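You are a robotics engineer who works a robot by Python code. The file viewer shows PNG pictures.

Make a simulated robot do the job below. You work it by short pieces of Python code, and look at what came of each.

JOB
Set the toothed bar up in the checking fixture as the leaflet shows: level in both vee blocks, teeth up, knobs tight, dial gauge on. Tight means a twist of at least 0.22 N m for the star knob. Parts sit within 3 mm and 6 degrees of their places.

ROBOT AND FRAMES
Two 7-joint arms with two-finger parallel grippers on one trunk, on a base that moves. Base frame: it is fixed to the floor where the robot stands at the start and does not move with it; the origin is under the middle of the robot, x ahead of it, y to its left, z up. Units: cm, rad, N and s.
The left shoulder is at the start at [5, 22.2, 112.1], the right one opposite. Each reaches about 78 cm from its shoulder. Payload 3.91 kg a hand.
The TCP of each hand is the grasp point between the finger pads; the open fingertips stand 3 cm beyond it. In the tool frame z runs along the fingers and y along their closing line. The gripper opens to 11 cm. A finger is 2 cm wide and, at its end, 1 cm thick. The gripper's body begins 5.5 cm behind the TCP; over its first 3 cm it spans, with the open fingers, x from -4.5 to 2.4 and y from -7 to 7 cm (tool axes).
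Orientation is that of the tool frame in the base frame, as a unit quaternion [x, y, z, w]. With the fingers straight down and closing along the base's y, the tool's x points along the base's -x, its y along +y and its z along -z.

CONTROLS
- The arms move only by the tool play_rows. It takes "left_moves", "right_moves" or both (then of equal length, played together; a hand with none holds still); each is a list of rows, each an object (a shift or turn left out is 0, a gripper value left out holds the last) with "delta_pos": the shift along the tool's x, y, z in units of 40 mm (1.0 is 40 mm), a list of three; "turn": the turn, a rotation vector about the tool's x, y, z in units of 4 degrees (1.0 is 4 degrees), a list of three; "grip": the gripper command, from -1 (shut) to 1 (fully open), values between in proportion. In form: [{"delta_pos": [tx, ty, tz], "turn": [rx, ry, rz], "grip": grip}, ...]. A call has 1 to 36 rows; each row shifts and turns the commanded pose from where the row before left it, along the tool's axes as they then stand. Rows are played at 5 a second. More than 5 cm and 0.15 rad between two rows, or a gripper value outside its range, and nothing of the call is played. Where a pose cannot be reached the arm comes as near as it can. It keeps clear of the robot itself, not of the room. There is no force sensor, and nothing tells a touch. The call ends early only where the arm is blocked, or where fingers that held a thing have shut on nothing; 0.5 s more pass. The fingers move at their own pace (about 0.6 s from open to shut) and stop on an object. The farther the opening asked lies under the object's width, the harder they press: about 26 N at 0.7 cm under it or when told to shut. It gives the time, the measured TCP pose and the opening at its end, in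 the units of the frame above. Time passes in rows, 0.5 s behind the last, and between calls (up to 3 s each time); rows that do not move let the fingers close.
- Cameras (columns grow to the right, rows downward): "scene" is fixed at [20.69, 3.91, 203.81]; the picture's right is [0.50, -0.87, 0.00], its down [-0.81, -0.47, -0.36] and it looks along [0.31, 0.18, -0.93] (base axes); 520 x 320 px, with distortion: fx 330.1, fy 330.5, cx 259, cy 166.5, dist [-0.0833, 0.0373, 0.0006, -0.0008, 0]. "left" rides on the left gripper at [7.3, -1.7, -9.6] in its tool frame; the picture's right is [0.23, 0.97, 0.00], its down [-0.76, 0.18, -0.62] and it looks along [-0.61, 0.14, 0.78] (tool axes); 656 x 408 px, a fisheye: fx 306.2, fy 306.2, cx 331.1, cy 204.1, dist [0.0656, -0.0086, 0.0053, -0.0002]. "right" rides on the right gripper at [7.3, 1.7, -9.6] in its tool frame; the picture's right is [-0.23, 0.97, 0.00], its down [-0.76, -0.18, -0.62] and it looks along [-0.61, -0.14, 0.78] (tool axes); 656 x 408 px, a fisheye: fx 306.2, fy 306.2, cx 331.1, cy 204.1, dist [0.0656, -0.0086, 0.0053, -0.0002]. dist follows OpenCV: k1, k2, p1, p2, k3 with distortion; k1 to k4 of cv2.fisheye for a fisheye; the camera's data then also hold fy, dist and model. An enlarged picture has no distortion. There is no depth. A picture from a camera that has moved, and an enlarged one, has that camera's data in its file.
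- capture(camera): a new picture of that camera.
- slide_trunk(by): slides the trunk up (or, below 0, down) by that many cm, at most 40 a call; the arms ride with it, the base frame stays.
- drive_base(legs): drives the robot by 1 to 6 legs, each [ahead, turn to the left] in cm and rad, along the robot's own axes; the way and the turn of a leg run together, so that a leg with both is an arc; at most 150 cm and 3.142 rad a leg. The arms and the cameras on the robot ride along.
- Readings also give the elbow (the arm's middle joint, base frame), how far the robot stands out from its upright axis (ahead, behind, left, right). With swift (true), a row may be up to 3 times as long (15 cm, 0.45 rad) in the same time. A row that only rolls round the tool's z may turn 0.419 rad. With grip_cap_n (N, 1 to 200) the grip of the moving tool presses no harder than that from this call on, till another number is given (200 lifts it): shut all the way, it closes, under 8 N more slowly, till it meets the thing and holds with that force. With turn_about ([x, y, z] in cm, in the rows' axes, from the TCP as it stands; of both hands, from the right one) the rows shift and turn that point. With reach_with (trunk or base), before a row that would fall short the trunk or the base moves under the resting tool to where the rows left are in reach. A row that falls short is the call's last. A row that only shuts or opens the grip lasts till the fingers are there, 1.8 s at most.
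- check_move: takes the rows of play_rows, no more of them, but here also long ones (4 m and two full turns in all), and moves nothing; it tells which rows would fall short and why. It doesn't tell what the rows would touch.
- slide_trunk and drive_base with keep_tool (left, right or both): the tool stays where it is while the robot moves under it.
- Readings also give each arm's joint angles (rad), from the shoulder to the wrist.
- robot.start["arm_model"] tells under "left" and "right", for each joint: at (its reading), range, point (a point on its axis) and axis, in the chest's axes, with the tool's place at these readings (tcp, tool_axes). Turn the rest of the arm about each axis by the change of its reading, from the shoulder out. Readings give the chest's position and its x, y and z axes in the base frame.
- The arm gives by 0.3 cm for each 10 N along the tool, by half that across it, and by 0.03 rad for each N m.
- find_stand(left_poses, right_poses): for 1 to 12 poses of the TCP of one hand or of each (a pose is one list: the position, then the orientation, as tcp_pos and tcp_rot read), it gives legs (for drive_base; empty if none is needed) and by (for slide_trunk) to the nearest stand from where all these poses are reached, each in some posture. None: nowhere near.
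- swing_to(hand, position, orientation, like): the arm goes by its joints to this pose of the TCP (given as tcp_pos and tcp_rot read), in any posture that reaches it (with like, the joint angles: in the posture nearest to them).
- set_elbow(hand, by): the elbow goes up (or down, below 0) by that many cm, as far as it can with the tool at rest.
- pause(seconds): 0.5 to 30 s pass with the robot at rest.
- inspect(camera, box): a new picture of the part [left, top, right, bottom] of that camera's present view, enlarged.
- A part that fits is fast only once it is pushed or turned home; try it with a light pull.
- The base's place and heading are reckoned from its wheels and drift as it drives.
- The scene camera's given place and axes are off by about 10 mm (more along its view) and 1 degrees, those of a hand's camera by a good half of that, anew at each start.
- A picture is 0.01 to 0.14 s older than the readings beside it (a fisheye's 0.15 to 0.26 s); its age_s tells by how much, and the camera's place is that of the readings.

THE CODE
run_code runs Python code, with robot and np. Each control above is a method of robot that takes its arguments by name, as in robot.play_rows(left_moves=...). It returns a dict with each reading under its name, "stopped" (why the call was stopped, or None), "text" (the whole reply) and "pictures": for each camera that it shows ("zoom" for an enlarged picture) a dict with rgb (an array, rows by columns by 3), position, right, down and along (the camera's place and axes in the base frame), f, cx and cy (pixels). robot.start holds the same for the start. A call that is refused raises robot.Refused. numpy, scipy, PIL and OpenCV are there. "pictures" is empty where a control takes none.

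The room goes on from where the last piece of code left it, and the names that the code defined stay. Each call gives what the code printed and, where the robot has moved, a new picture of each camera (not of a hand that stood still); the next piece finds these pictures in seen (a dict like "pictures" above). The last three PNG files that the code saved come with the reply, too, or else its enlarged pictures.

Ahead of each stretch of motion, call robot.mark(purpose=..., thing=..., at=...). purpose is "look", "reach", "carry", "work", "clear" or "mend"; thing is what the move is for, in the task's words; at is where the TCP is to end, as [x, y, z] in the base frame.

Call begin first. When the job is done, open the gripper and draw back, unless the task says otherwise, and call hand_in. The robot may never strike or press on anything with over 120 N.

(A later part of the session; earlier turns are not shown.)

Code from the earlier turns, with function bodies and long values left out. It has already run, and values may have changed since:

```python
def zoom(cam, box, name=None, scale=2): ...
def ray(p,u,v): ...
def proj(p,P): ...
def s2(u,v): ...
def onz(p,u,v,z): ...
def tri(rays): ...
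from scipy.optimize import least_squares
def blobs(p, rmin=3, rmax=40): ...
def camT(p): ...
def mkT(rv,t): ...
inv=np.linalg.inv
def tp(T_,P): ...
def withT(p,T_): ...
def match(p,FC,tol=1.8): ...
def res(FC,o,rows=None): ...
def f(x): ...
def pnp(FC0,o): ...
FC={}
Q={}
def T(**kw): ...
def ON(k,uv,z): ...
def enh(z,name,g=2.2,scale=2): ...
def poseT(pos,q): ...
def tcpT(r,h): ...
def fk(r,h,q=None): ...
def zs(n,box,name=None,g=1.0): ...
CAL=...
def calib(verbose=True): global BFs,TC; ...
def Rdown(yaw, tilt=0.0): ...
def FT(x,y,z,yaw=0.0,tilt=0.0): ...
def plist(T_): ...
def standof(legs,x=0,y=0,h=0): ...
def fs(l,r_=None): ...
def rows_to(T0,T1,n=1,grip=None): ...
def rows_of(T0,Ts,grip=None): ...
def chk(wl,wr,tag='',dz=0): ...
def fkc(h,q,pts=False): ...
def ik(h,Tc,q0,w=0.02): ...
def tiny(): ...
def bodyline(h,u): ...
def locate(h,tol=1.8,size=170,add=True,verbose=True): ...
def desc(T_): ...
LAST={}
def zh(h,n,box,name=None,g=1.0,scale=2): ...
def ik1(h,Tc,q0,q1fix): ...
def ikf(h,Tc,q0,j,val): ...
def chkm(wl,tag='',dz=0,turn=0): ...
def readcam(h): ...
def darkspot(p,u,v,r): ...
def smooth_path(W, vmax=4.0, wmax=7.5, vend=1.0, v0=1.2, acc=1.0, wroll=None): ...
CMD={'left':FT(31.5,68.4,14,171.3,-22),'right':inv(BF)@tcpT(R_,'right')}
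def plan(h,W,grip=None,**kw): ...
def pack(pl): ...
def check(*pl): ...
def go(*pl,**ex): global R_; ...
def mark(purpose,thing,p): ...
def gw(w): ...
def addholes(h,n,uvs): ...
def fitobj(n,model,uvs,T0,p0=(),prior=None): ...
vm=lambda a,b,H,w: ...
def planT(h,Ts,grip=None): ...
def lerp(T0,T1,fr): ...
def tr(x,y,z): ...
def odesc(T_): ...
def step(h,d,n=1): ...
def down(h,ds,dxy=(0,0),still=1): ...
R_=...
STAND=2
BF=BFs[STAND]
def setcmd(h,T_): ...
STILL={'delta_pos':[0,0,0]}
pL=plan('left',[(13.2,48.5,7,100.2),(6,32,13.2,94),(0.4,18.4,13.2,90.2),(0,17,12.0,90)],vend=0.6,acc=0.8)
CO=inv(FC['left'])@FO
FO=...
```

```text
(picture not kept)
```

```python
def zerr(h): return (inv(BF)@tcpT(R_,h))[2,3]-CMD[h][2,3]
z0=FO[2,3]
go(down('left',[0.3,0.4,0.5,0.6],dxy=(0,-0.02),still=0))
print('z err',zerr('left'))
if zerr('left')<0.25:
    rest=z0-1.8+0.03; w=np.array([0.7,1,1.1,1.1,1,0.7,0.4,0.2]); go(down('left',w/w.sum()*rest,still=1)); print('z err',zerr('left'))
    print(desc(readcam('left')),odesc(FC['left']@CO))
zh('left','b',[220,60,440,280],'a1.png',2.5,1)
```

```text
t 42.0 stopped: None trunk [-36.3, 12.0]
left cmd (0.05 16.99 9.71 yaw 90.00 tilt -0.31 roll -0.07) read (0.12 17.10 9.71 yaw 90.13 tilt -0.18 roll -0.14) w 7.98 q [1.67, 0.288, -1.496, 2.021, -1.445, 1.62, 0.23]
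z err -0.005374343638106183
t 43.9 stopped: None trunk [-36.3, 12.0]
left cmd (0.05 16.99 3.70 yaw 90.00 tilt -0.31 roll -0.07) read (0.18 17.13 3.67 yaw 90.13 tilt -0.27 roll -0.21) w 7.98 q [1.564, 0.291, -1.607, 2.033, -1.599, 1.536, 0.234]
z err -0.038338990123897077
(0.14 16.97 3.61 yaw 89.99 tilt -0.42 roll -0.33) pos [ 0.124 17.082 -0.098] rot [-0.338 -0.193  0.048]
at 44 s; pictures: scene, left, a1.png
```

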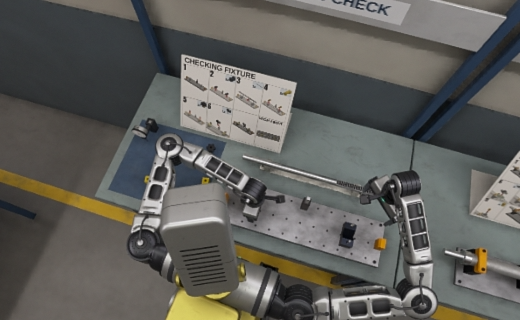

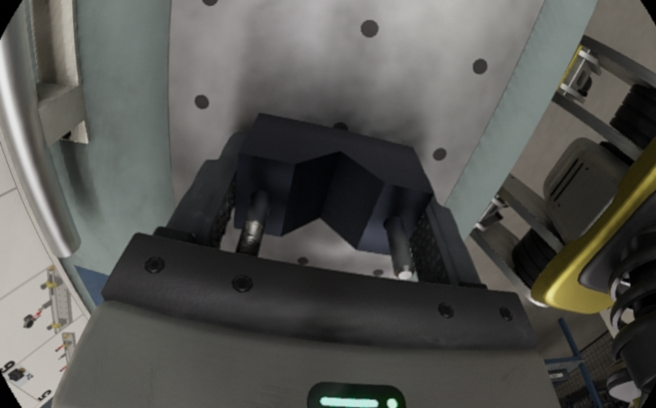

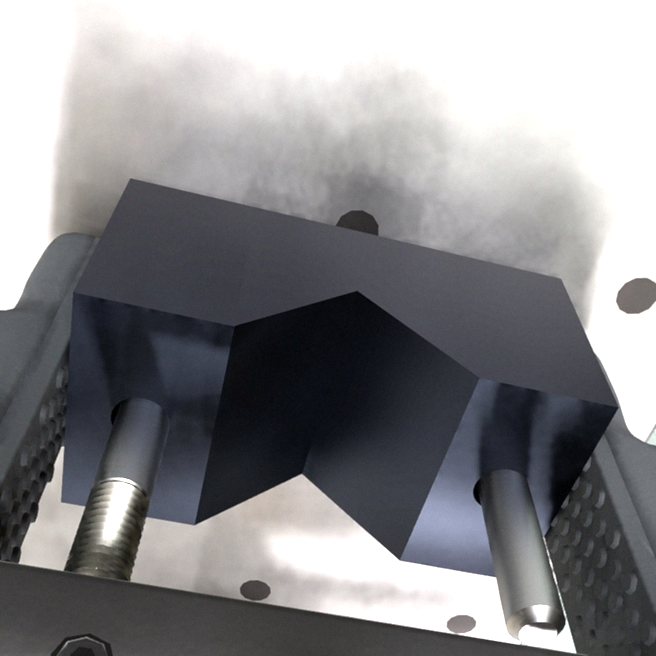

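```python
sil=[('teeth',(915,8)),('teeth',(600,410)),('teeth',(1160,8)),('teeth',(1000,198)),('teeth',(170,1198)),('sb1',(500,268)),('sb1',(600,399)),('sb1',(1000,409)),('lL',(550,1261)),('sb2',(100,144))]
def fc(x):
    o=[]
    for n,uv in sil:
        p,d=ray(Q[n],*s2(*uv)); nn=np.cross(d,[0,1,0]);nn/=np.linalg.norm(nn); o.append(abs((np.array([x[0],0,x[1]])-p)@nn)-x[2])
    return o
s=least_squares(fc,[18,1.8,1.3]); print(s.x,s.fun)
def ramp(n,g0,g1,a,b): return [g0+(g1-g0)*float(np.clip((i+1-a*n)/((b-a)*n),0,1)) for i in range(n)]
pL=plan('left',[(0.2,17,10.5,90),(6,15.6,13,90),(16.8,12.7,9.5,90),(17.94,12.5,6.5,90),(17.94,12.5,2.9,90)],vend=0.7,acc=0.8)
for r_,g in zip(pL['rows'],ramp(len(pL['rows']),gw(10),gw(6),0.35,0.65)): r_['grip']=g
pL['rows']=[{'grip':gw(10)},{'grip':gw(10)}]+pL['rows']
pR=plan('right',[(16.5,-13.6,11,-86),(17.94,-12.5,6.5,-90),(17.94,-12.5,2.9,-90)],vmax=1.6,wmax=4.5,vend=0.7,acc=0.5)
for r_,g in zip(pR['rows'],ramp(len(pR['rows']),1,gw(6),0.15,0.6)): r_['grip']=g
print(len(pL['rows']),len(pR['rows'])); check(pL,pR); tiny()
```

```text
[17.942  1.82   1.258] [-0.031  0.049 -0.022 -0.037  0.022  0.046 -0.009  0.021 -0.01  -0.03 ]
15 17
17 rows: every row is in reach
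at 44 s; pictures: scene, t.png
```

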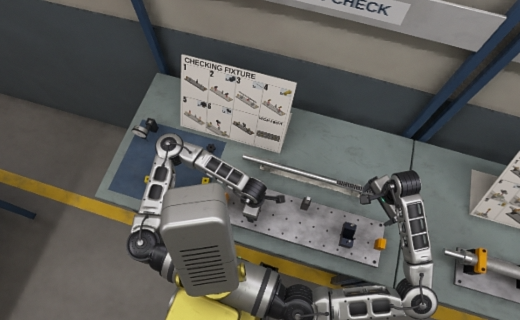

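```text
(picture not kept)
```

```python
pL=plan('left',[(0.1,17,10.8,90),(5,15.8,13.2,90),(12,13.6,12.3,90),(17.2,12.6,9,90),(17.94,12.5,6.2,90),(17.94,12.5,2.9,90)],vend=0.7,acc=0.8)
for r_,g in zip(pL['rows'],ramp(len(pL['rows']),gw(10),gw(6),0.4,0.7)): r_['grip']=g
print(np.c_[pL['P'][:,:3],[r_['grip'] for r_ in pL['rows']]])
pL['rows']=[{'grip':gw(10)},{'grip':gw(10)},{'grip':gw(10)}]+pL['rows']+[STILL]*2
pR['rows']+=[STILL]*2
if check(pL,pR):
    mark('reach','toothed bar',pL['par']); go(pL,pR)
    locate('left',size=150);locate('right',size=150)
tiny()
```

```text
[[ 0.052 16.994  4.881  0.818]
 [ 0.056 16.998  6.677  0.818]
 [ 0.073 17.     9.135  0.818]
 [ 0.99  16.795 11.901  0.818]
 [ 4.492 15.935 13.167  0.818]
 [ 8.221 14.765 12.976  0.749]
 [11.909 13.621 12.321  0.576]
 [15.166 12.95  10.946  0.403]
 [17.221 12.597  8.958  0.229]
 [17.89  12.506  6.837  0.091]
 [17.94  12.5    5.255  0.091]
 [17.94  12.5    4.272  0.091]
 [17.94  12.5    3.586  0.091]
 [17.94  12.5    2.9    0.091]]
19 rows: every row is in reach
t 48.1 stopped: None trunk [-36.3, 12.0]
left cmd (17.94 12.50 2.90 yaw 90.00 tilt -0.00 roll 0.00) read (18.08 12.66 2.79 yaw 90.13 tilt 0.25 roll 0.05) w 6.01 q [1.538, 0.044, -1.595, 1.152, -1.593, 1.538, -0.398]
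right cmd (17.94 -12.50 2.90 yaw -90.00 tilt -0.00 roll 0.00) read (18.05 -12.69 2.95 yaw -90.03 tilt 0.07 roll -0.09) w 6.09 q [1.644, 0.841, -1.752, 1.452, -1.508, 1.45, -1.028]
left holes 6 rms 0.06 TCP (17.95 12.37 2.86 yaw 89.96 tilt 0.26 roll 0.01) vs reading [-0.058 -0.332 -0.082] [ 0.051  0.089 -0.061]
right holes 6 rms 0.15 TCP (17.92 -12.78 2.89 yaw -90.14 tilt 0.03 roll -0.03) vs reading [-0.208  0.018  0.048] [-0.003  0.039 -0.233]
at 48 s; pictures: scene, right, left, t.png
```

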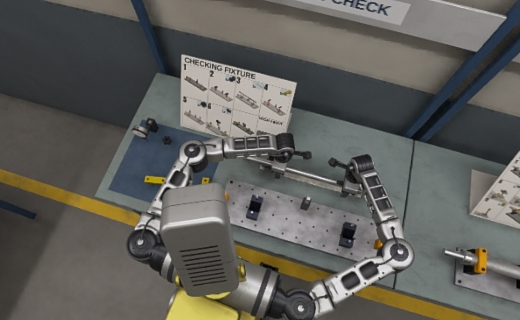

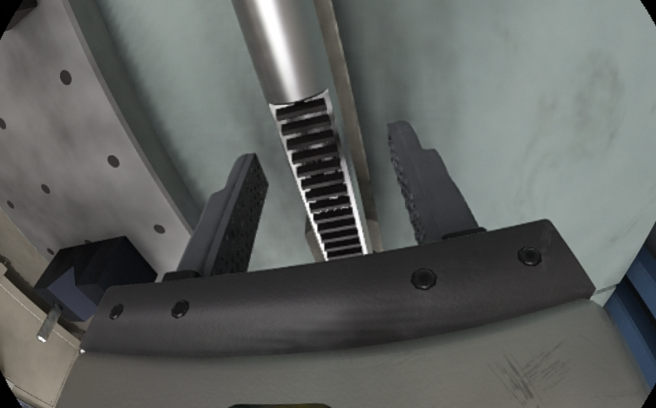

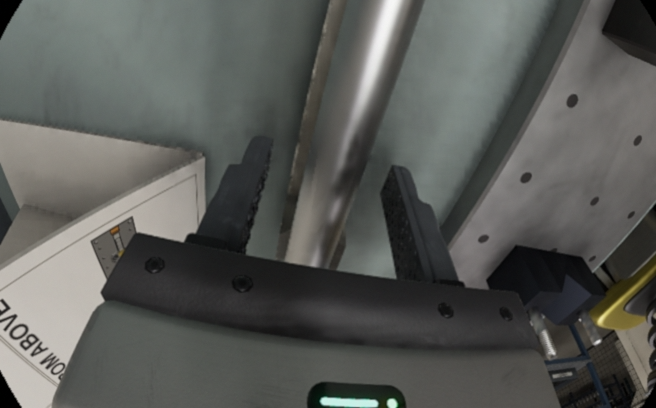

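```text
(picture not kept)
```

```python
R_=robot.play_rows(left_moves=[{'grip':-1},{'grip':-1}],right_moves=[{'grip':-1},{'grip':-1}])
print(R_['left_gripper_width'],R_['right_gripper_width'])
G0={h:locate(h,size=150,add=False) for h in ('left','right')}
zh('right','tb0',[245,70,385,210],'a1.png',1.3,1)
kw=dict(vmax=2.6,v0=0.5,vend=0.6,acc=0.45)
W=[(17.7,10.5),(13,15.0),(6,15.3),(1.2,14.0),(0,11.2),(0,8.4)]
pL=plan('left',[(x,12.5,z,90) for x,z in W],**kw); pR=plan('right',[(x,-12.5,z,-90) for x,z in W],**kw)
print(pL['P'][:,[0,2]].T)
pL['rows']+=[STILL]*2
if 2.1<R_['left_gripper_width']<2.8 and 2.1<R_['right_gripper_width']<2.8 and check(pL,pR):
    mark('carry','toothed bar',[0,12.5,5.1]); go(pL,pR)
    G1={h:locate(h,size=150,add=False) for h in ('left','right')}
    zh('right','tb1',[245,70,385,210],'a2.png',1.3,1)
```

```text
2.49 2.51
left holes 7 rms 0.07 TCP (18.02 12.36 2.85 yaw 89.97 tilt 0.21 roll -0.06) vs reading [-0.05  -0.226 -0.039] [ 0.121  0.062 -0.156]
right holes 6 rms 0.11 TCP (18.03 -12.78 2.89 yaw -90.08 tilt 0.01 roll 0.13) vs reading [-0.089 -0.033  0.072] [-0.068  0.011 -0.288]
[[17.939 17.934 17.918 17.879 17.796 17.462 15.903 13.74  11.176  8.585  5.992  3.43   1.275  0.251  0.     0.     0.     0.   ]
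 [ 3.399  4.233  5.436  7.024  9.01  11.366 13.418 14.82  15.142 15.259 15.3   14.942 14.057 12.445 10.939  9.786  8.998  8.4  ]]
20 rows: every row is in reach
t 53.4 stopped: None trunk [-36.3, 12.0]
left cmd (0.00 12.50 8.40 yaw 90.00 tilt -0.00 roll 0.00) read (0.18 12.45 8.24 yaw 90.13 tilt 0.25 roll 0.05) w 2.49 q [1.651, 0.133, -1.531, 1.881, -1.48, 1.599, 0.243]
right cmd (0.00 -12.50 8.40 yaw -90.00 tilt -0.00 roll 0.00) read (0.11 -12.74 8.34 yaw -90.03 tilt 0.18 roll 0.14) w 2.51 q [1.806, 1.346, -1.698, 2.241, -1.47, 1.62, -0.735]
left holes 7 rms 0.09 TCP (0.07 12.36 8.29 yaw 89.88 tilt 0.24 roll -0.02) vs reading [-0.073 -0.172  0.099] [-0.004 -0.054 -0.105]
right holes 7 rms 0.10 TCP (-0.01 -12.79 8.32 yaw -90.19 tilt 0.09 roll 0.11) vs reading [-0.059 -0.046 -0.019] [ 0.029  0.025 -0.278]
at 53 s; pictures: scene, right, left, a1.png, a2.png
```

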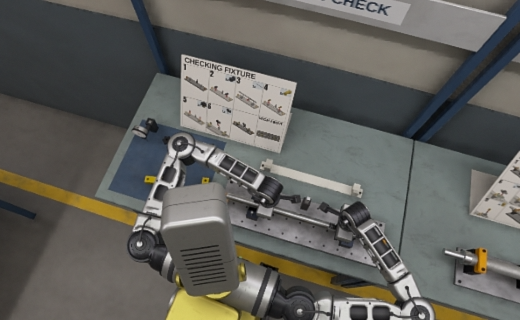

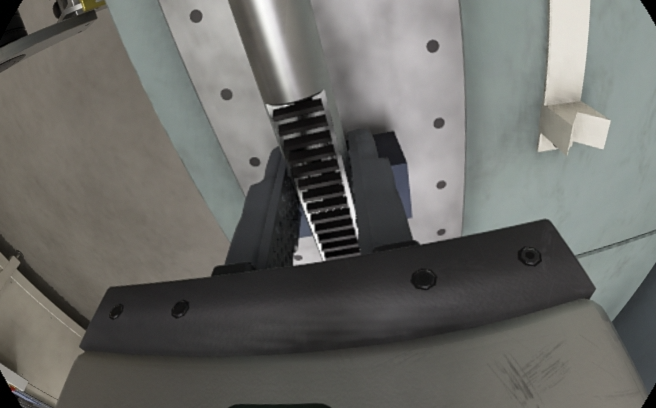

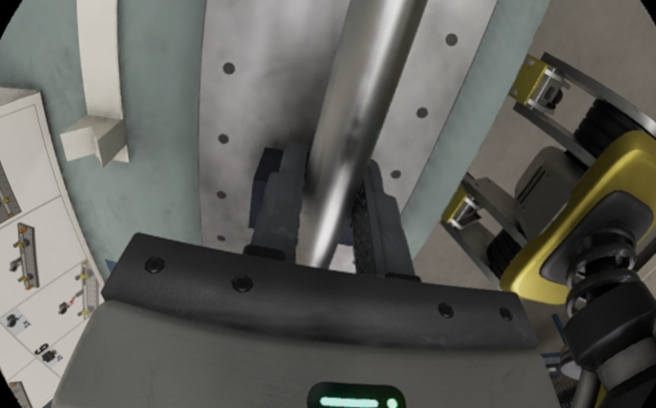

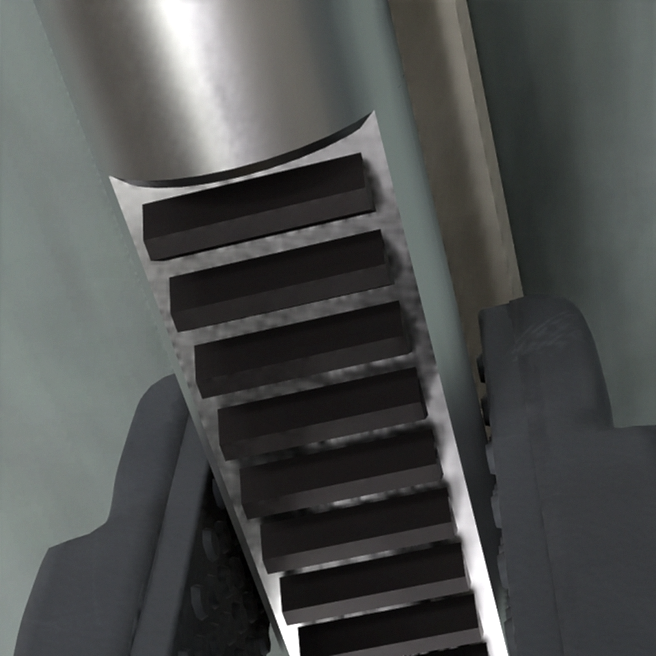

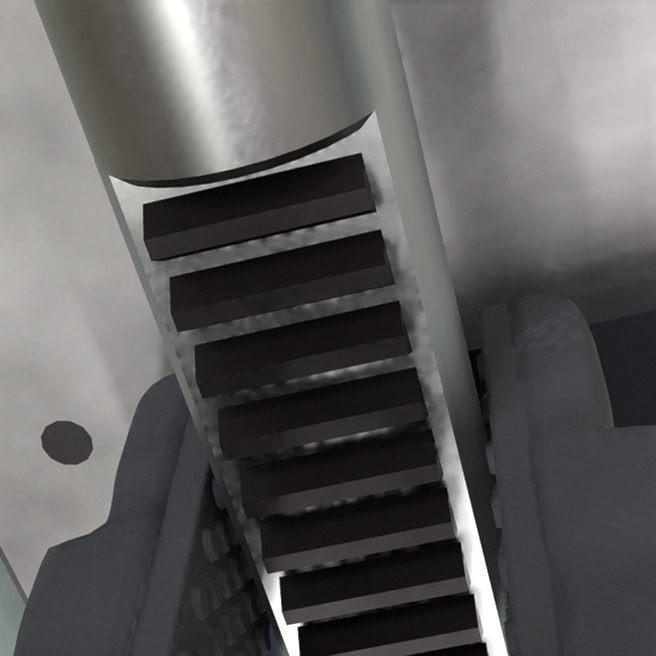

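```python
ds=[0.5,0.7,0.7,0.6,0.45,0.3,0.15]
go(down('left',ds,dxy=(-0.04,0),still=2),down('right',ds,dxy=(0.02,0),still=2))
G2={h:locate(h,size=150,add=False) for h in ('left','right')}
zs('e1',[208,180,278,224],'a1.png'); zs('e2',[325,218,395,262],'a2.png')
```

```text
t 55.2 stopped: None trunk [-36.3, 12.0]
left cmd (-0.04 12.50 5.00 yaw 90.00 tilt -0.00 roll 0.00) read (0.10 12.50 5.05 yaw 90.13 tilt 0.16 roll -0.02) w 2.49 q [1.595, 0.134, -1.593, 1.888, -1.555, 1.55, 0.248]
right cmd (0.02 -12.50 5.00 yaw -90.00 tilt -0.00 roll 0.00) read (0.28 -12.73 5.13 yaw -90.03 tilt 0.02 roll 0.16) w 2.51 q [1.766, 1.346, -1.785, 2.246, -1.555, 1.525, -0.737]
left holes 6 rms 0.07 TCP (0.06 12.42 5.06 yaw 90.04 tilt 0.31 roll -0.06) vs reading [-0.079 -0.077 -0.012] [ 0.16   0.044 -0.049]
right holes 5 rms 0.04 TCP (0.03 -12.71 5.09 yaw -90.03 tilt 0.09 roll 0.11) vs reading [-0.123  0.055  0.112] [-0.053  0.009 -0.202]
at 55 s; pictures: scene, right, left, a1.png, a2.png
```

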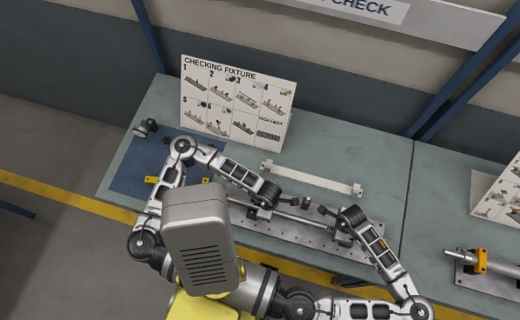

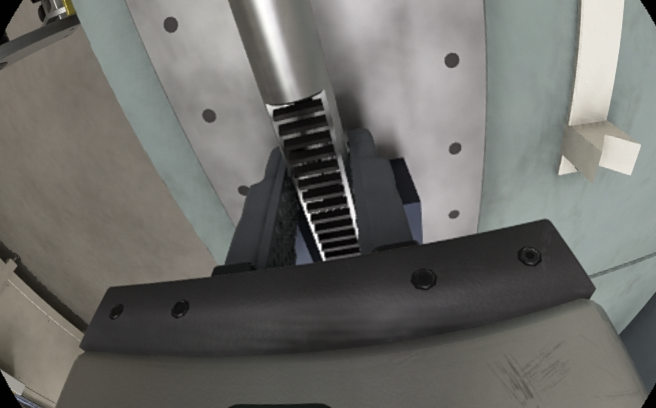

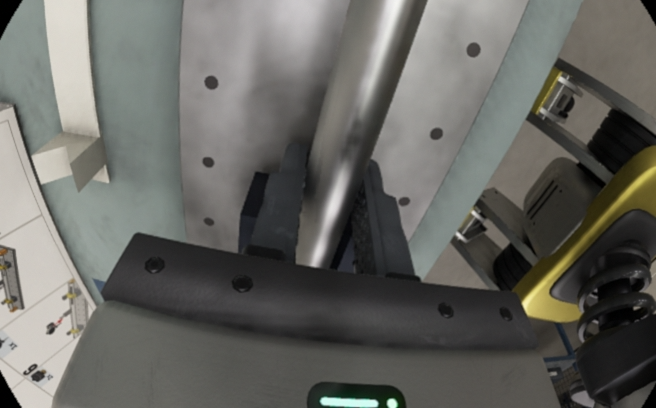

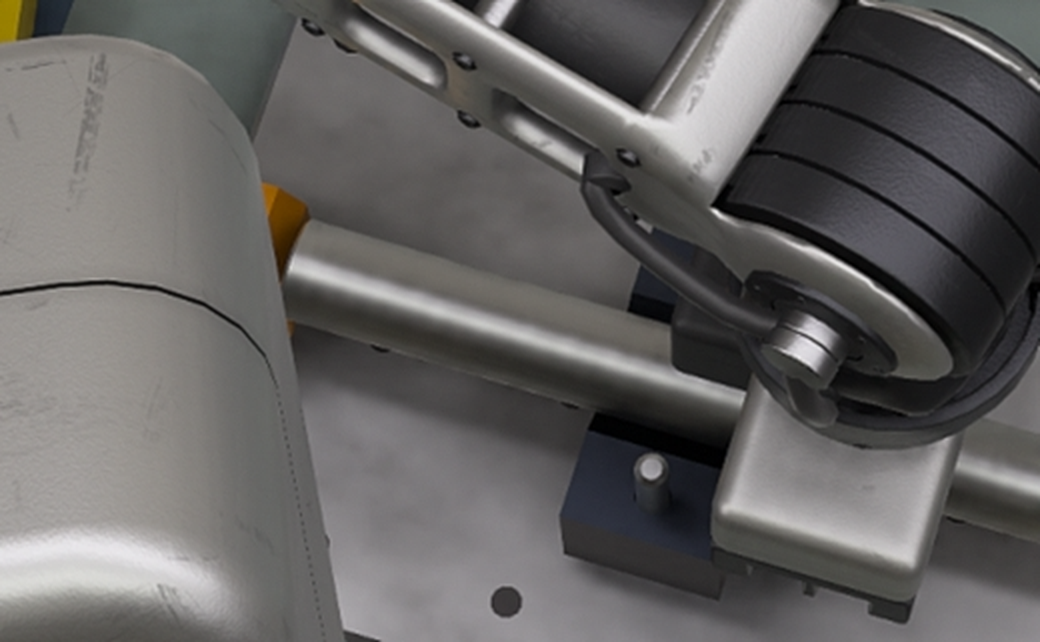

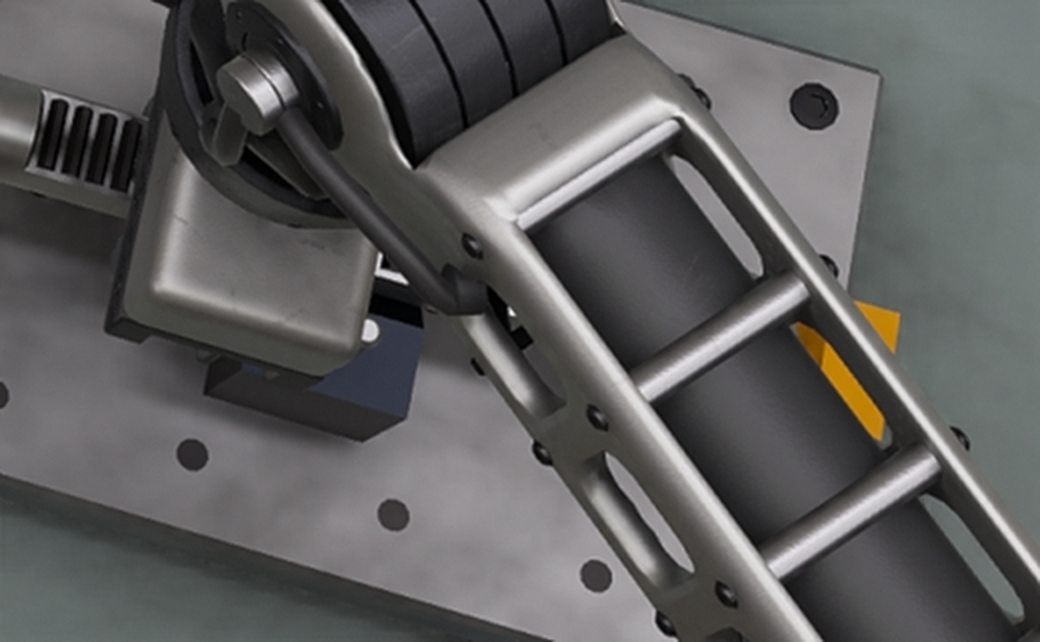

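```python
pL=plan('left',[(0,12.6,11,90),(1,21,13,94),(2.3,35.3,9,101),(2.39,37.3,5,101.9),(2.39,37.3,1.15,101.9)],vend=0.6,acc=0.8)
for r_,g in zip(pL['rows'],ramp(len(pL['rows']),gw(5),gw(10.5),0.15,0.5)): r_['grip']=g
pL['rows']=[{'grip':gw(5)}]*2+pL['rows']+[STILL]*2
pR=plan('right',[(0.2,-12.7,11.5,-90),(4,-21,19,-80)],vmax=2.5)
pR['rows']=[{'grip':gw(5)}]*2+pR['rows']
if check(pL,pR):
    mark('reach','yellow clamp',pL['par']); go(pL,pR)
    print(desc(readcam('left')))
    zh('left','a',[190,50,470,290],'a1.png',1.0,1)
    print(proj(Q['a'],[[-0.43,36.648,0.09],[5.214,37.834,0.1]]))
```

```text
19 rows: every row is in reach
t 59.4 stopped: None trunk [-36.3, 12.0]
left cmd (2.39 37.30 1.15 yaw 101.90 tilt -0.00 roll 0.00) read (2.48 37.46 1.00 yaw 101.99 tilt 0.10 roll 0.06) w 10.46 q [1.431, 1.056, -1.574, 2.3, -1.707, 1.524, -0.054]
right cmd (4.00 -21.00 19.00 yaw -80.00 tilt -0.00 roll 0.00) read (4.09 -21.03 18.92 yaw -80.08 tilt -0.00 roll 0.00) w 4.95 q [2.018, 1.316, -1.621, 1.838, -1.353, 1.906, -1.248]
(2.39 37.42 1.07 yaw 102.00 tilt -0.09 roll -0.06)
[[454.28  405.989]
 [199.56  354.274]]
at 59 s; pictures: scene, right, left, a1.png
```

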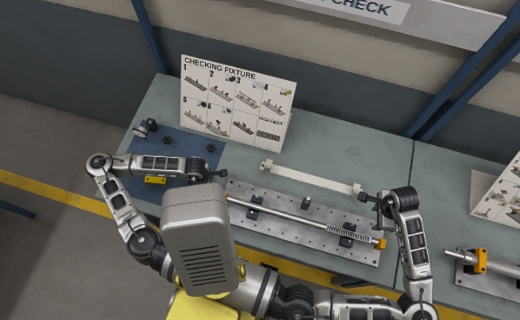

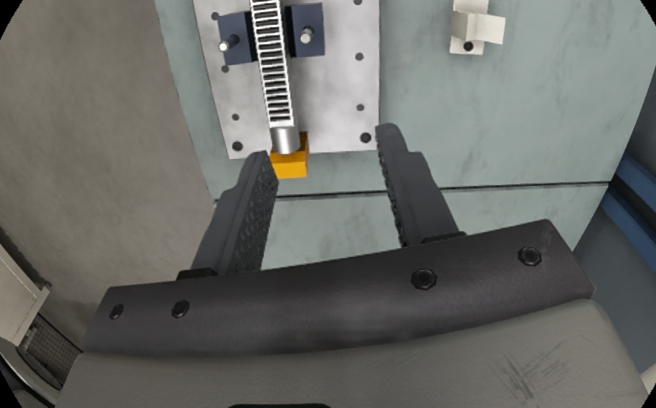

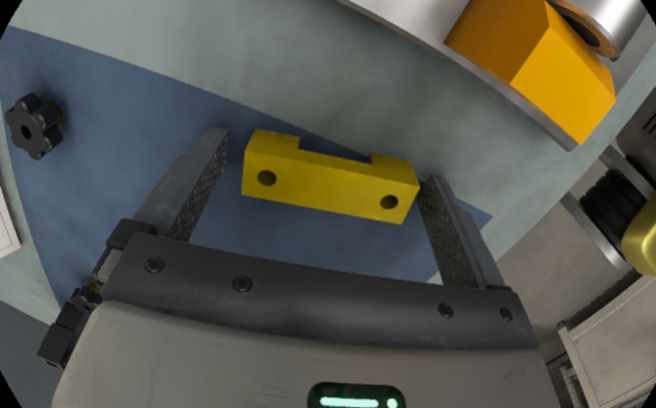

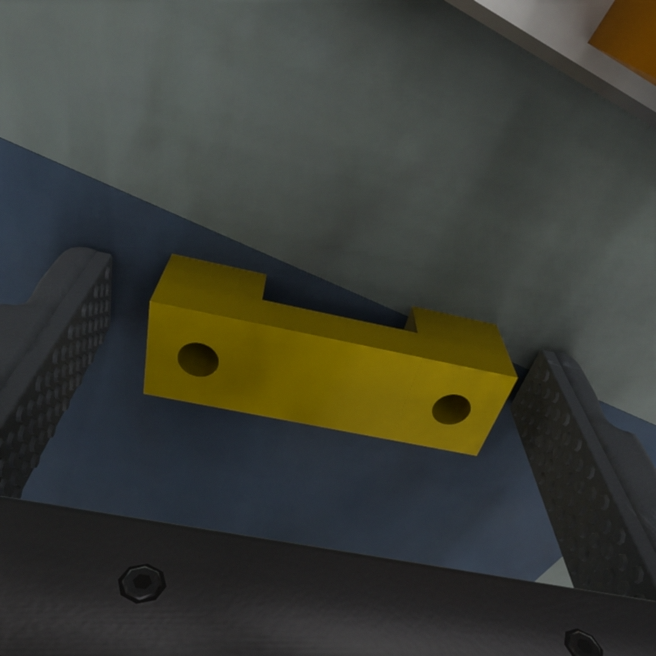

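```python
def shut(h='left',**ex):
    global R_
    R_=robot.play_rows(**{h+'_moves':[{'grip':-1},{'grip':-1}]},**ex); print('width',R_[h+'_gripper_width'],R_['stopped']); return R_[h+'_gripper_width']
w=shut()
pL=plan('left',[(2.3,36.8,7.5,101.5),(1.2,28,12.5,96),(0.1,18.3,12.8,90.3),(0,17.05,11.6,90)],vend=0.6,acc=0.8,v0=0.8)
pL['rows']+=[STILL]*2
if 7.6<w<8.2 and check(pL):
    mark('carry','yellow clamp',[0,17,7.4]); go(pL)
    locate('left',size=130)
    zh('left','a',[225,65,435,275],'a1.png',1.3,2)
```

```text
width 7.93 None
15 rows: every row is in reach
t 63.5 stopped: None trunk [-36.3, 12.0]
left cmd (0.00 17.05 11.60 yaw 90.00 tilt -0.00 roll 0.00) read (0.08 17.07 11.51 yaw 90.38 tilt 0.09 roll 0.07) w 7.93 q [1.689, 0.284, -1.454, 2.005, -1.401, 1.66, 0.232]
left holes 4 rms 0.13 TCP (-0.03 16.93 11.56 yaw 90.23 tilt 0.20 roll 0.27) vs reading [-0.005 -0.203  0.012] [ 0.117  0.17  -0.103]
at 64 s; pictures: scene, left, a1.png
```

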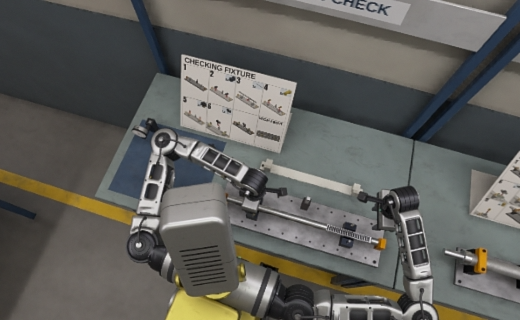

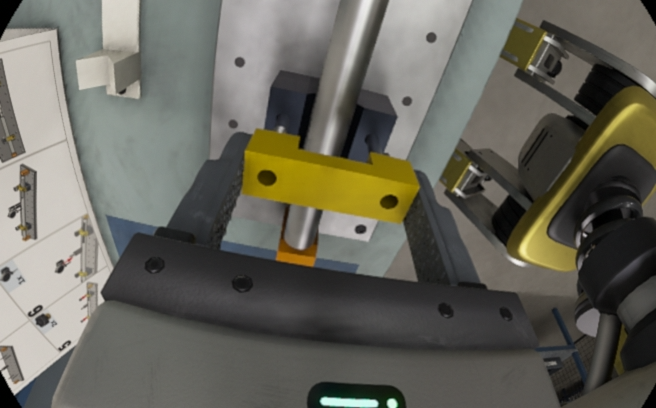

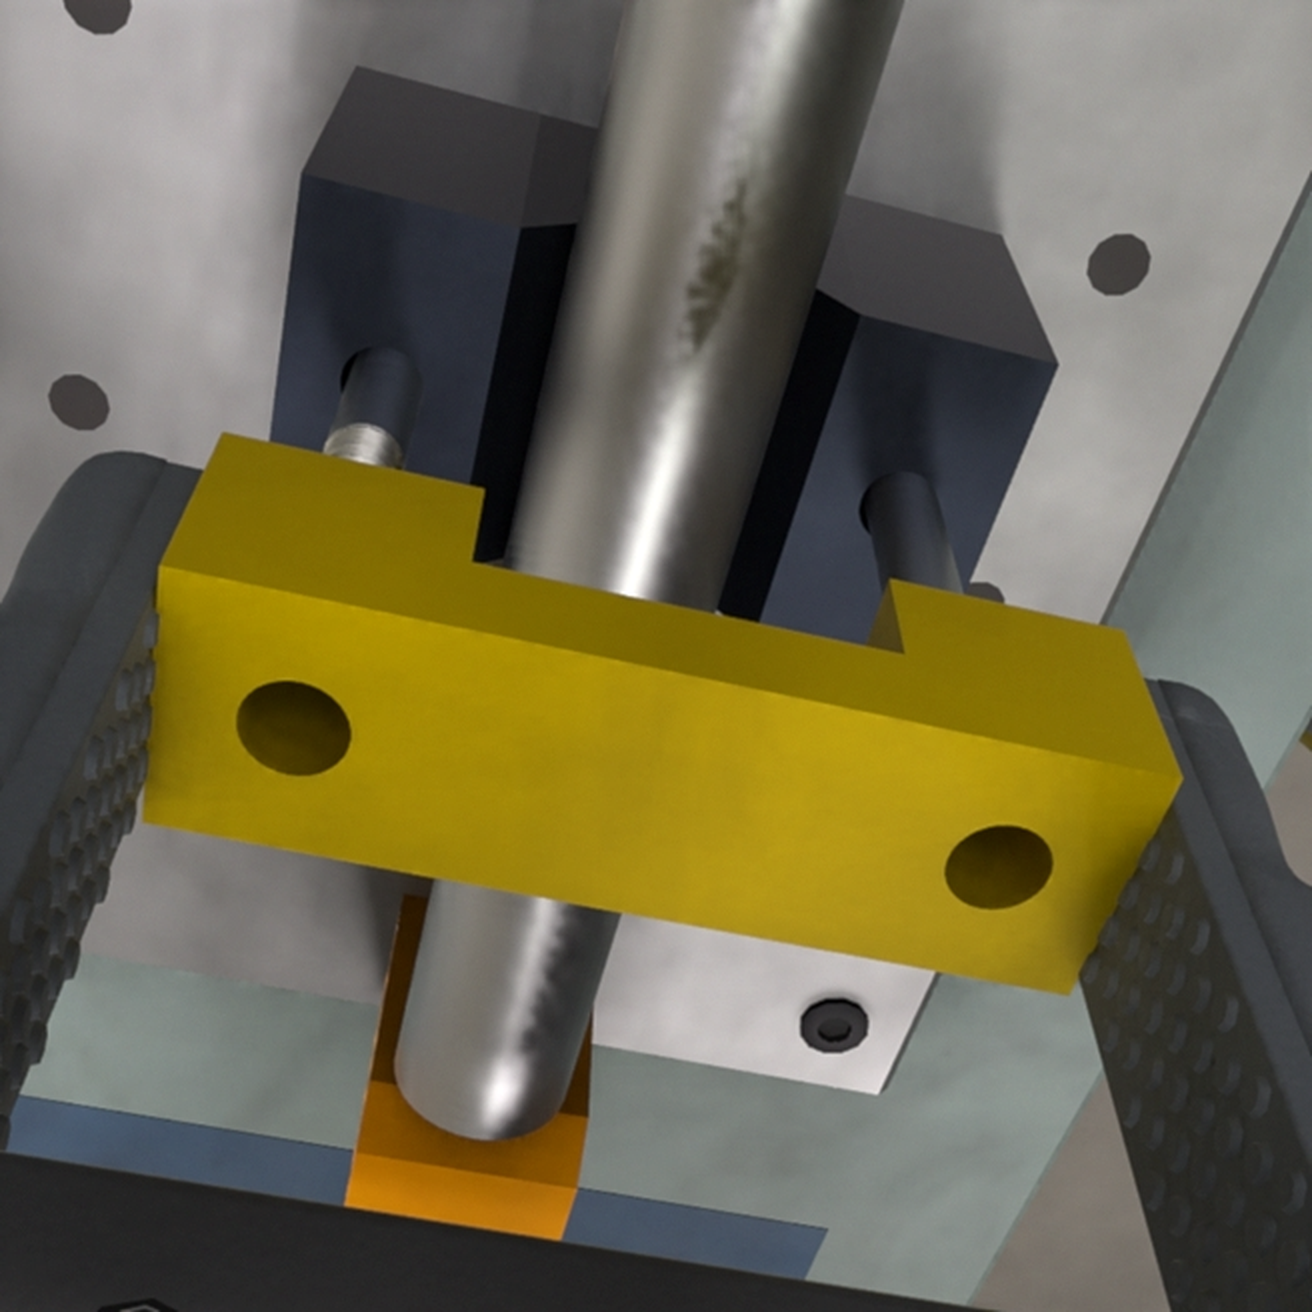

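```python
addholes('left','a',[(79,402),(1119,264)])
print(ON('a',(357,66),0),ON('a',(302,174),4),ON('a',(1003,235),0),ON('a',(1058,364),4),ON('a',(834,1025),0.1))
cm=lambda a,b,H,w:[(4,-w,H),(4,-w,0),(-4,-w,H),(-4,-w,0),(4,w,H),(-4,w,H),(a,-w,0),(-a,-w,0),(a,-w,b),(-a,-w,b),(2.9,0,H),(-2.9,0,H)]
cpts=[(160,566),(223,432),(1183,778),(1123,630),(143,820),(1070,996),(485,489),(891,579),(473,561),(905,653),(294,728),(999,867)]
FO=fitobj('a',cm,cpts,tr(0,17,8.3),(1.8,1.2,2.3,1.2))
print(tp(FO,[[2.9,0,0],[-2.9,0,0]])); CO=inv(FC['left'])@FO
```

```text
hole [ 6.996 19.992]
hole [-5.507 14.995]
8 0.15707209534703384 (-0.03 16.92 11.56 yaw 90.23 tilt 0.22 roll 0.27)
[ 4.026 15.007  0.   ] [ 4.031 15.004  4.   ] [-3.972 15.01   0.   ] [-3.937 15.012  4.   ] [-5.994 28.274  0.1  ]
obj pos [-0.08  16.969  8.168] rot deg [0.365 0.395 0.531] par [1.801 1.256 2.299 1.19 ] res [ 0.1 -0.3  0.3 -0.1 -0.   0.3  0.4  0.1 -0.2  0.4  0.  -0.7  0.   0.2 -0.6 -0.2 -0.5 -0.2 -0.   0.2  0.3  0.1  0.1  0.1]
[[ 2.82  16.996  8.148]
 [-2.979 16.942  8.188]]
at 64 s; pictures: none, as the robot has not moved
```

```python
def readz(h): return (inv(BF)@tcpT(R_,h))[2,3]
D=tr(0,17,7.8)@inv(FO); T1=D@CMD['left']
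go(planT('left',lerp(CMD['left'],T1,[0.7,1])+[tr(0,0,-d)@T1 for d in (0.3,0.7,1.2,1.7)]))
print(zerr('left'))
if zerr('left')<0.2:
    go(down('left',[0.6,0.7,0.5,0.25,0.08],still=2)); print(zerr('left'))
locate('left',size=130,add=False); print(odesc(FC['left']@CO))
zh('left','b',[225,65,435,275],'a1.png',1.3,1)
```

```text
t 65.0 stopped: None trunk [-36.3, 12.0]
left cmd (0.06 17.10 9.53 yaw 89.47 tilt -0.36 roll -0.40) read (0.04 17.30 9.62 yaw 89.39 tilt -0.22 roll -0.46) w 7.93 q [1.67, 0.293, -1.504, 2.028, -1.452, 1.613, 0.218]
0.08441531229689758
t 66.5 stopped: None trunk [-36.3, 12.0]
left cmd (0.06 17.10 7.40 yaw 89.47 tilt -0.36 roll -0.40) read (0.05 17.20 7.44 yaw 89.39 tilt -0.29 roll -0.37) w 7.93 q [1.632, 0.295, -1.543, 2.035, -1.504, 1.583, 0.218]
0.034415312296890654
left holes 4 rms 0.09 TCP (0.04 16.98 7.42 yaw 89.17 tilt -0.18 roll -0.46) vs reading [-0.022 -0.211 -0.033] [ 0.223 -0.037  0.021]
pos [ 0.03  17.003  4.023] rot [-0.041 -0.33  -0.528]
at 67 s; pictures: scene, left, a1.png
```

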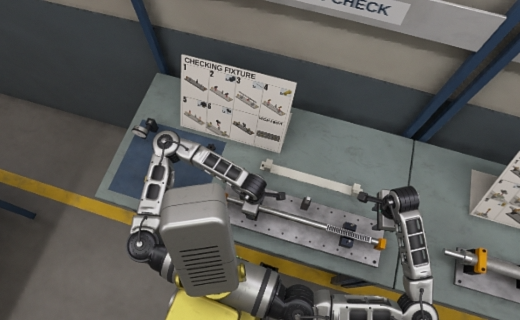

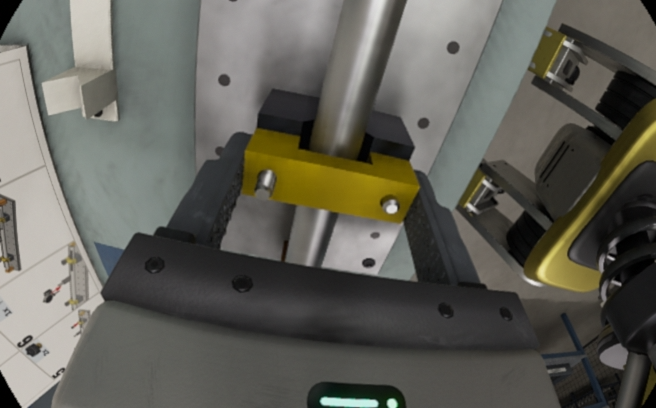

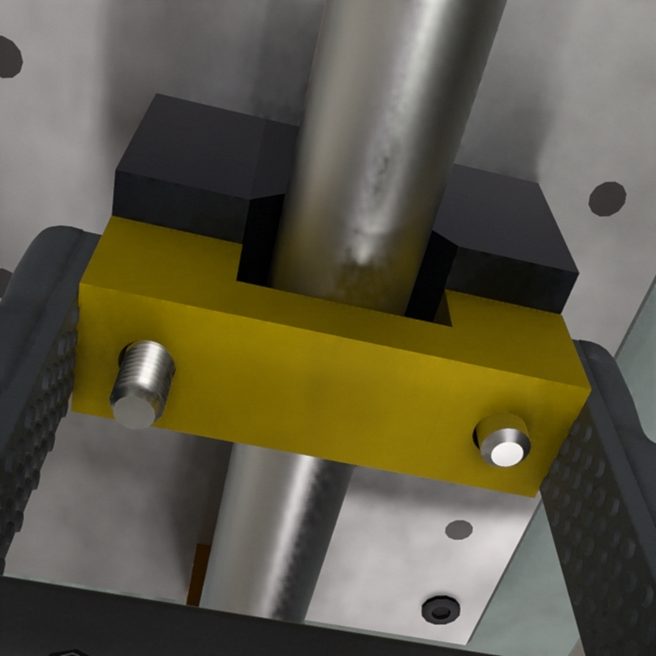

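```python
setcmd('left',FC['left']@inv(TC['left']))
pL=plan('left',[(0.3,17.6,12,89),(3,34,12.5,55),(0.6,53.5,8.5,15),(-0.07,56.05,5,11.1),(-0.07,56.05,1.15,11.1)],vend=0.6,acc=0.8)
pL['rows']=[{'grip':gw(10.5)}]*2+pL['rows']+[STILL]*2
if check(pL):
    mark('reach','yellow clamp',pL['par']); go(pL)
    print(desc(readcam('left')))
    zh('left','a',[190,50,470,290],'a1.png',1.0,1)
    print(proj(Q['a'],[[0.489,53.214,0.1],[-0.62,58.894,0.1]]))
```

```text
left (0.04 16.98 7.42 yaw 89.17 tilt -0.18 roll -0.46) 89.1692132092987
23 rows: every row is in reach
t 71.5 stopped: None trunk [-36.3, 12.0]
left cmd (-0.07 56.05 1.15 yaw 11.10 tilt -0.00 roll 0.00) read (-0.32 56.10 0.94 yaw 11.60 tilt 0.09 roll -0.14) w 10.54 q [1.295, 1.707, -1.475, 2.238, -1.649, 1.407, -2.34]
(-0.23 56.16 1.05 yaw 11.60 tilt -0.08 roll -0.19)
[[189.585 363.858]
 [442.827 416.712]]
at 72 s; pictures: scene, left, a1.png
```

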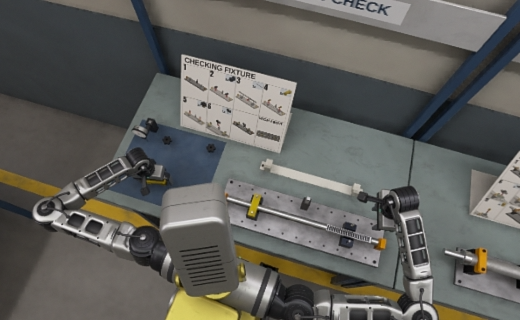

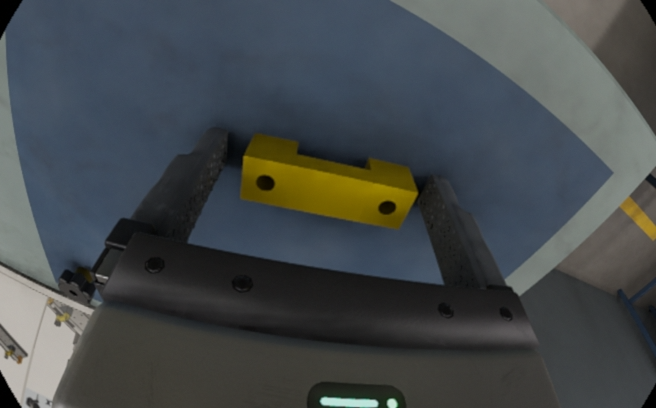

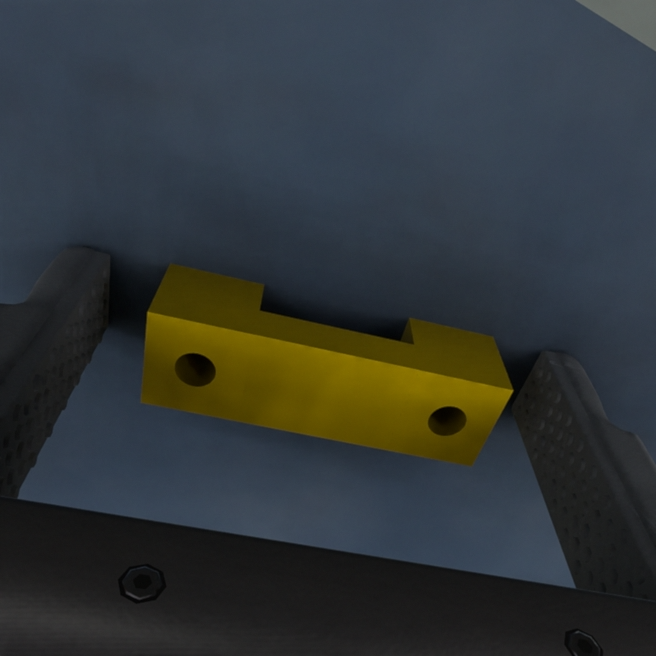

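```python
w=shut()
pL=plan('left',[(0.2,55.4,7,12),(2.5,44,14,45),(2.5,27,16,85)],vend=1.2,v0=0.8)
if 7.6<w<8.2 and check(pL):
    mark('carry','yellow clamp',[0,-17,7.3])
    if go(pL):
        R_=robot.drive_base(legs=[[0,-0.44]]); print(R_['stopped'],R_['robot x, y, heading'])
        STAND=3
        locate('left'); calib(False); BF=BFs[STAND]; setcmd('left',FC['left']@inv(TC['left']))
        C=np.eye(4);C[:3,:3]=np.array(R_['chest axes']).T;C[:3,3]=R_['chest position']; FCh=inv(BF)@C; print(FCh)
tiny()
```

```text
width 7.95 None
16 rows: every row is in reach
t 75.9 stopped: None trunk [-36.3, 12.0]
left cmd (2.50 27.00 16.00 yaw 85.00 tilt -0.00 roll 0.00) read (2.45 27.22 15.87 yaw 85.65 tilt 0.06 roll -0.25) w 7.99 q [1.766, 0.639, -1.379, 2.114, -1.276, 1.749, -0.072]
None [15.12, 13.21, -0.25]
left holes 6 rms 0.03 TCP (2.74 11.79 15.92 yaw 59.74 tilt 0.05 roll -0.13) vs reading [-0.155 -0.289  0.039] [ 0.091  0.032 -0.444]
Traceback (most recent call last):
  File "code52", line 9, in <module>
    locate('left'); calib(False); BF=BFs[STAND]; setcmd('left',FC['left']@inv(TC['left']))
                                     ~~~^^^^^^^
IndexError: list index out of range
at 78 s; pictures: scene, right, left, 332_zoom.png, 333_zoom.png, 334_zoom.png
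```

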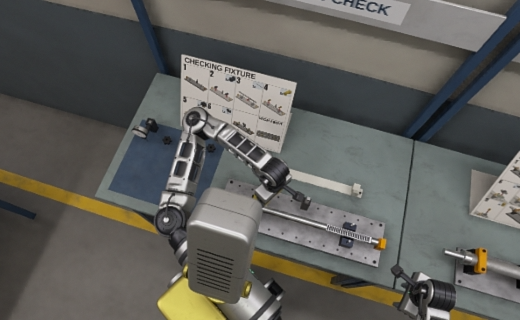

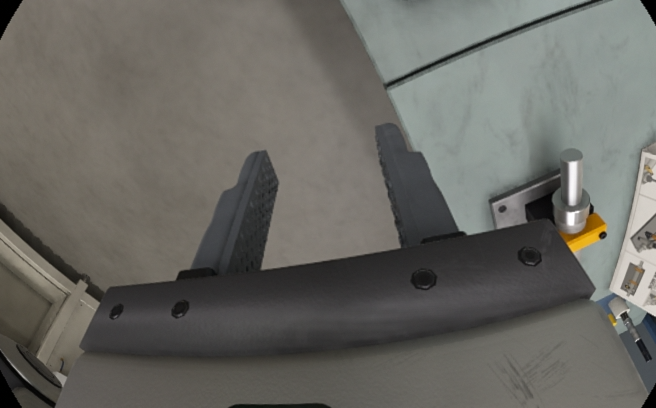

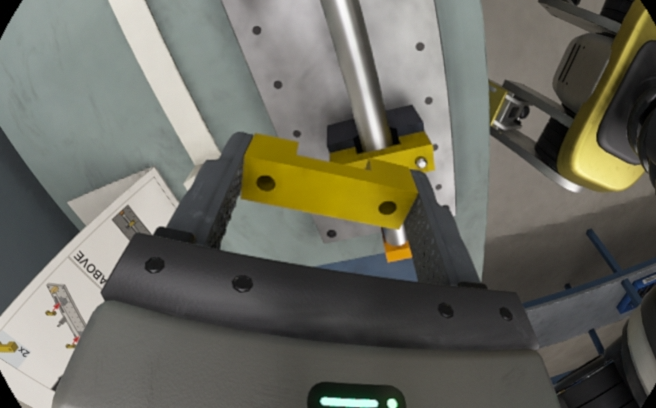

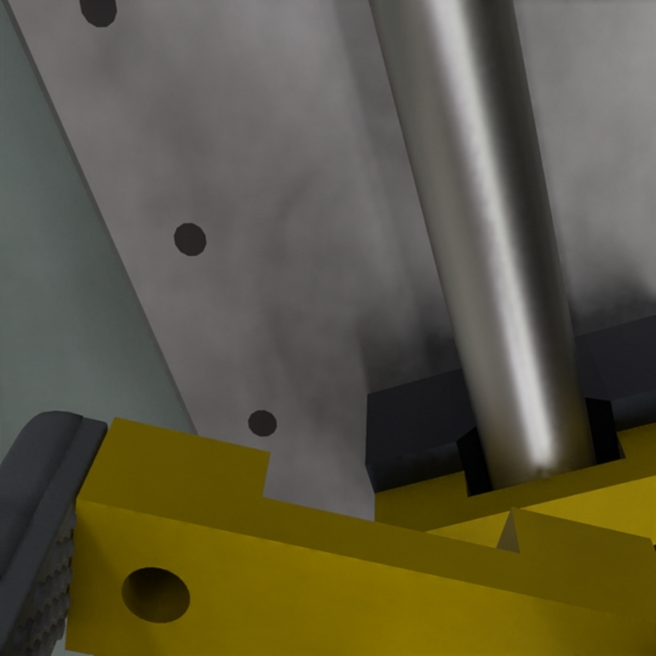

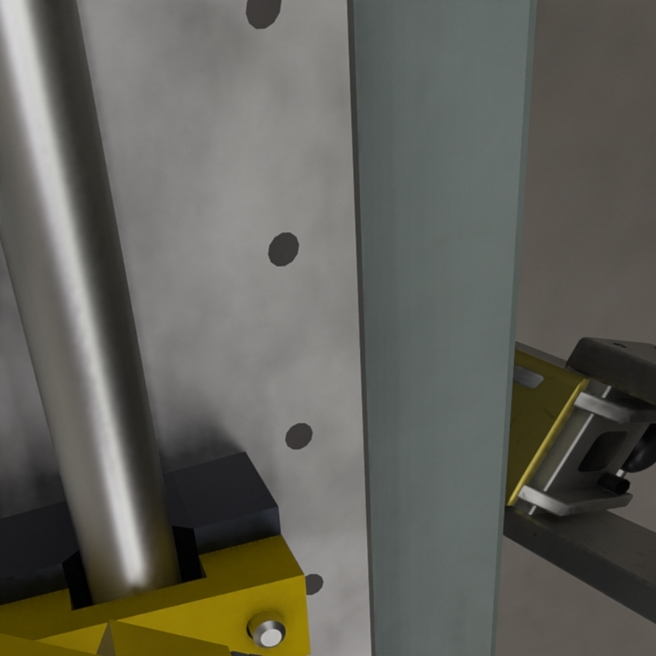

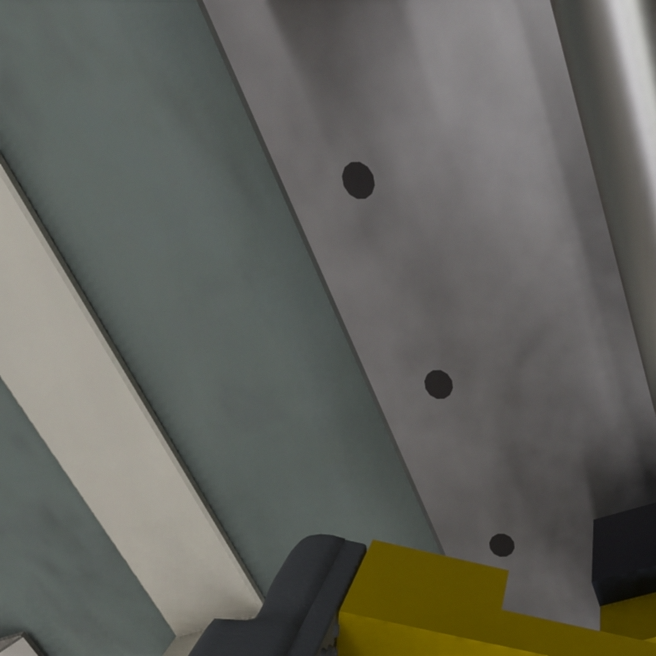

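```python
CAL.append(dict(h='left',BT=LAST['left']['BT'],FC=FC['left'],stand=3)); calib(False); BF=BFs[STAND]; setcmd('left',FC['left']@inv(TC['left']))
C=np.eye(4);C[:3,:3]=np.array(R_['chest axes']).T;C[:3,3]=R_['chest position']; FCh=inv(BF)@C; print(FCh)
pL=plan('left',[(0.8,-5,15.8,80),(0.05,-15.5,13.4,89.5),(0,-17.05,11.6,90)],vend=0.6,acc=0.8)
pL['rows']+=[STILL]*2
if check(pL):
    go(pL)
    locate('left',size=130)
    zh('left','a',[225,65,435,275],'a1.png',1.3,2)
```

```text
left (2.74 11.79 15.92 yaw 59.74 tilt 0.03 roll -0.14) 59.73816976140249
[[  0.872   0.489   0.    -31.192]
 [ -0.489   0.872   0.     18.902]
 [ -0.     -0.      1.     24.102]
 [  0.      0.      0.      1.   ]]
15 rows: every row is in reach
t 80.7 stopped: None trunk [-36.2, 12.0]
left cmd (0.00 -17.05 11.60 yaw 90.00 tilt -0.00 roll 0.00) read (-0.04 -17.20 11.50 yaw 89.85 tilt -0.18 roll -0.14) w 7.99 q [1.726, -0.372, -1.559, 0.789, -1.438, 1.637, 0.105]
left holes 6 rms 0.08 TCP (0.37 -16.94 11.54 yaw 90.35 tilt -0.28 roll -0.03) vs reading [ 0.182  0.283 -0.037] [0.002 0.084 0.56 ]
at 81 s; pictures: scene, left, a1.png
```

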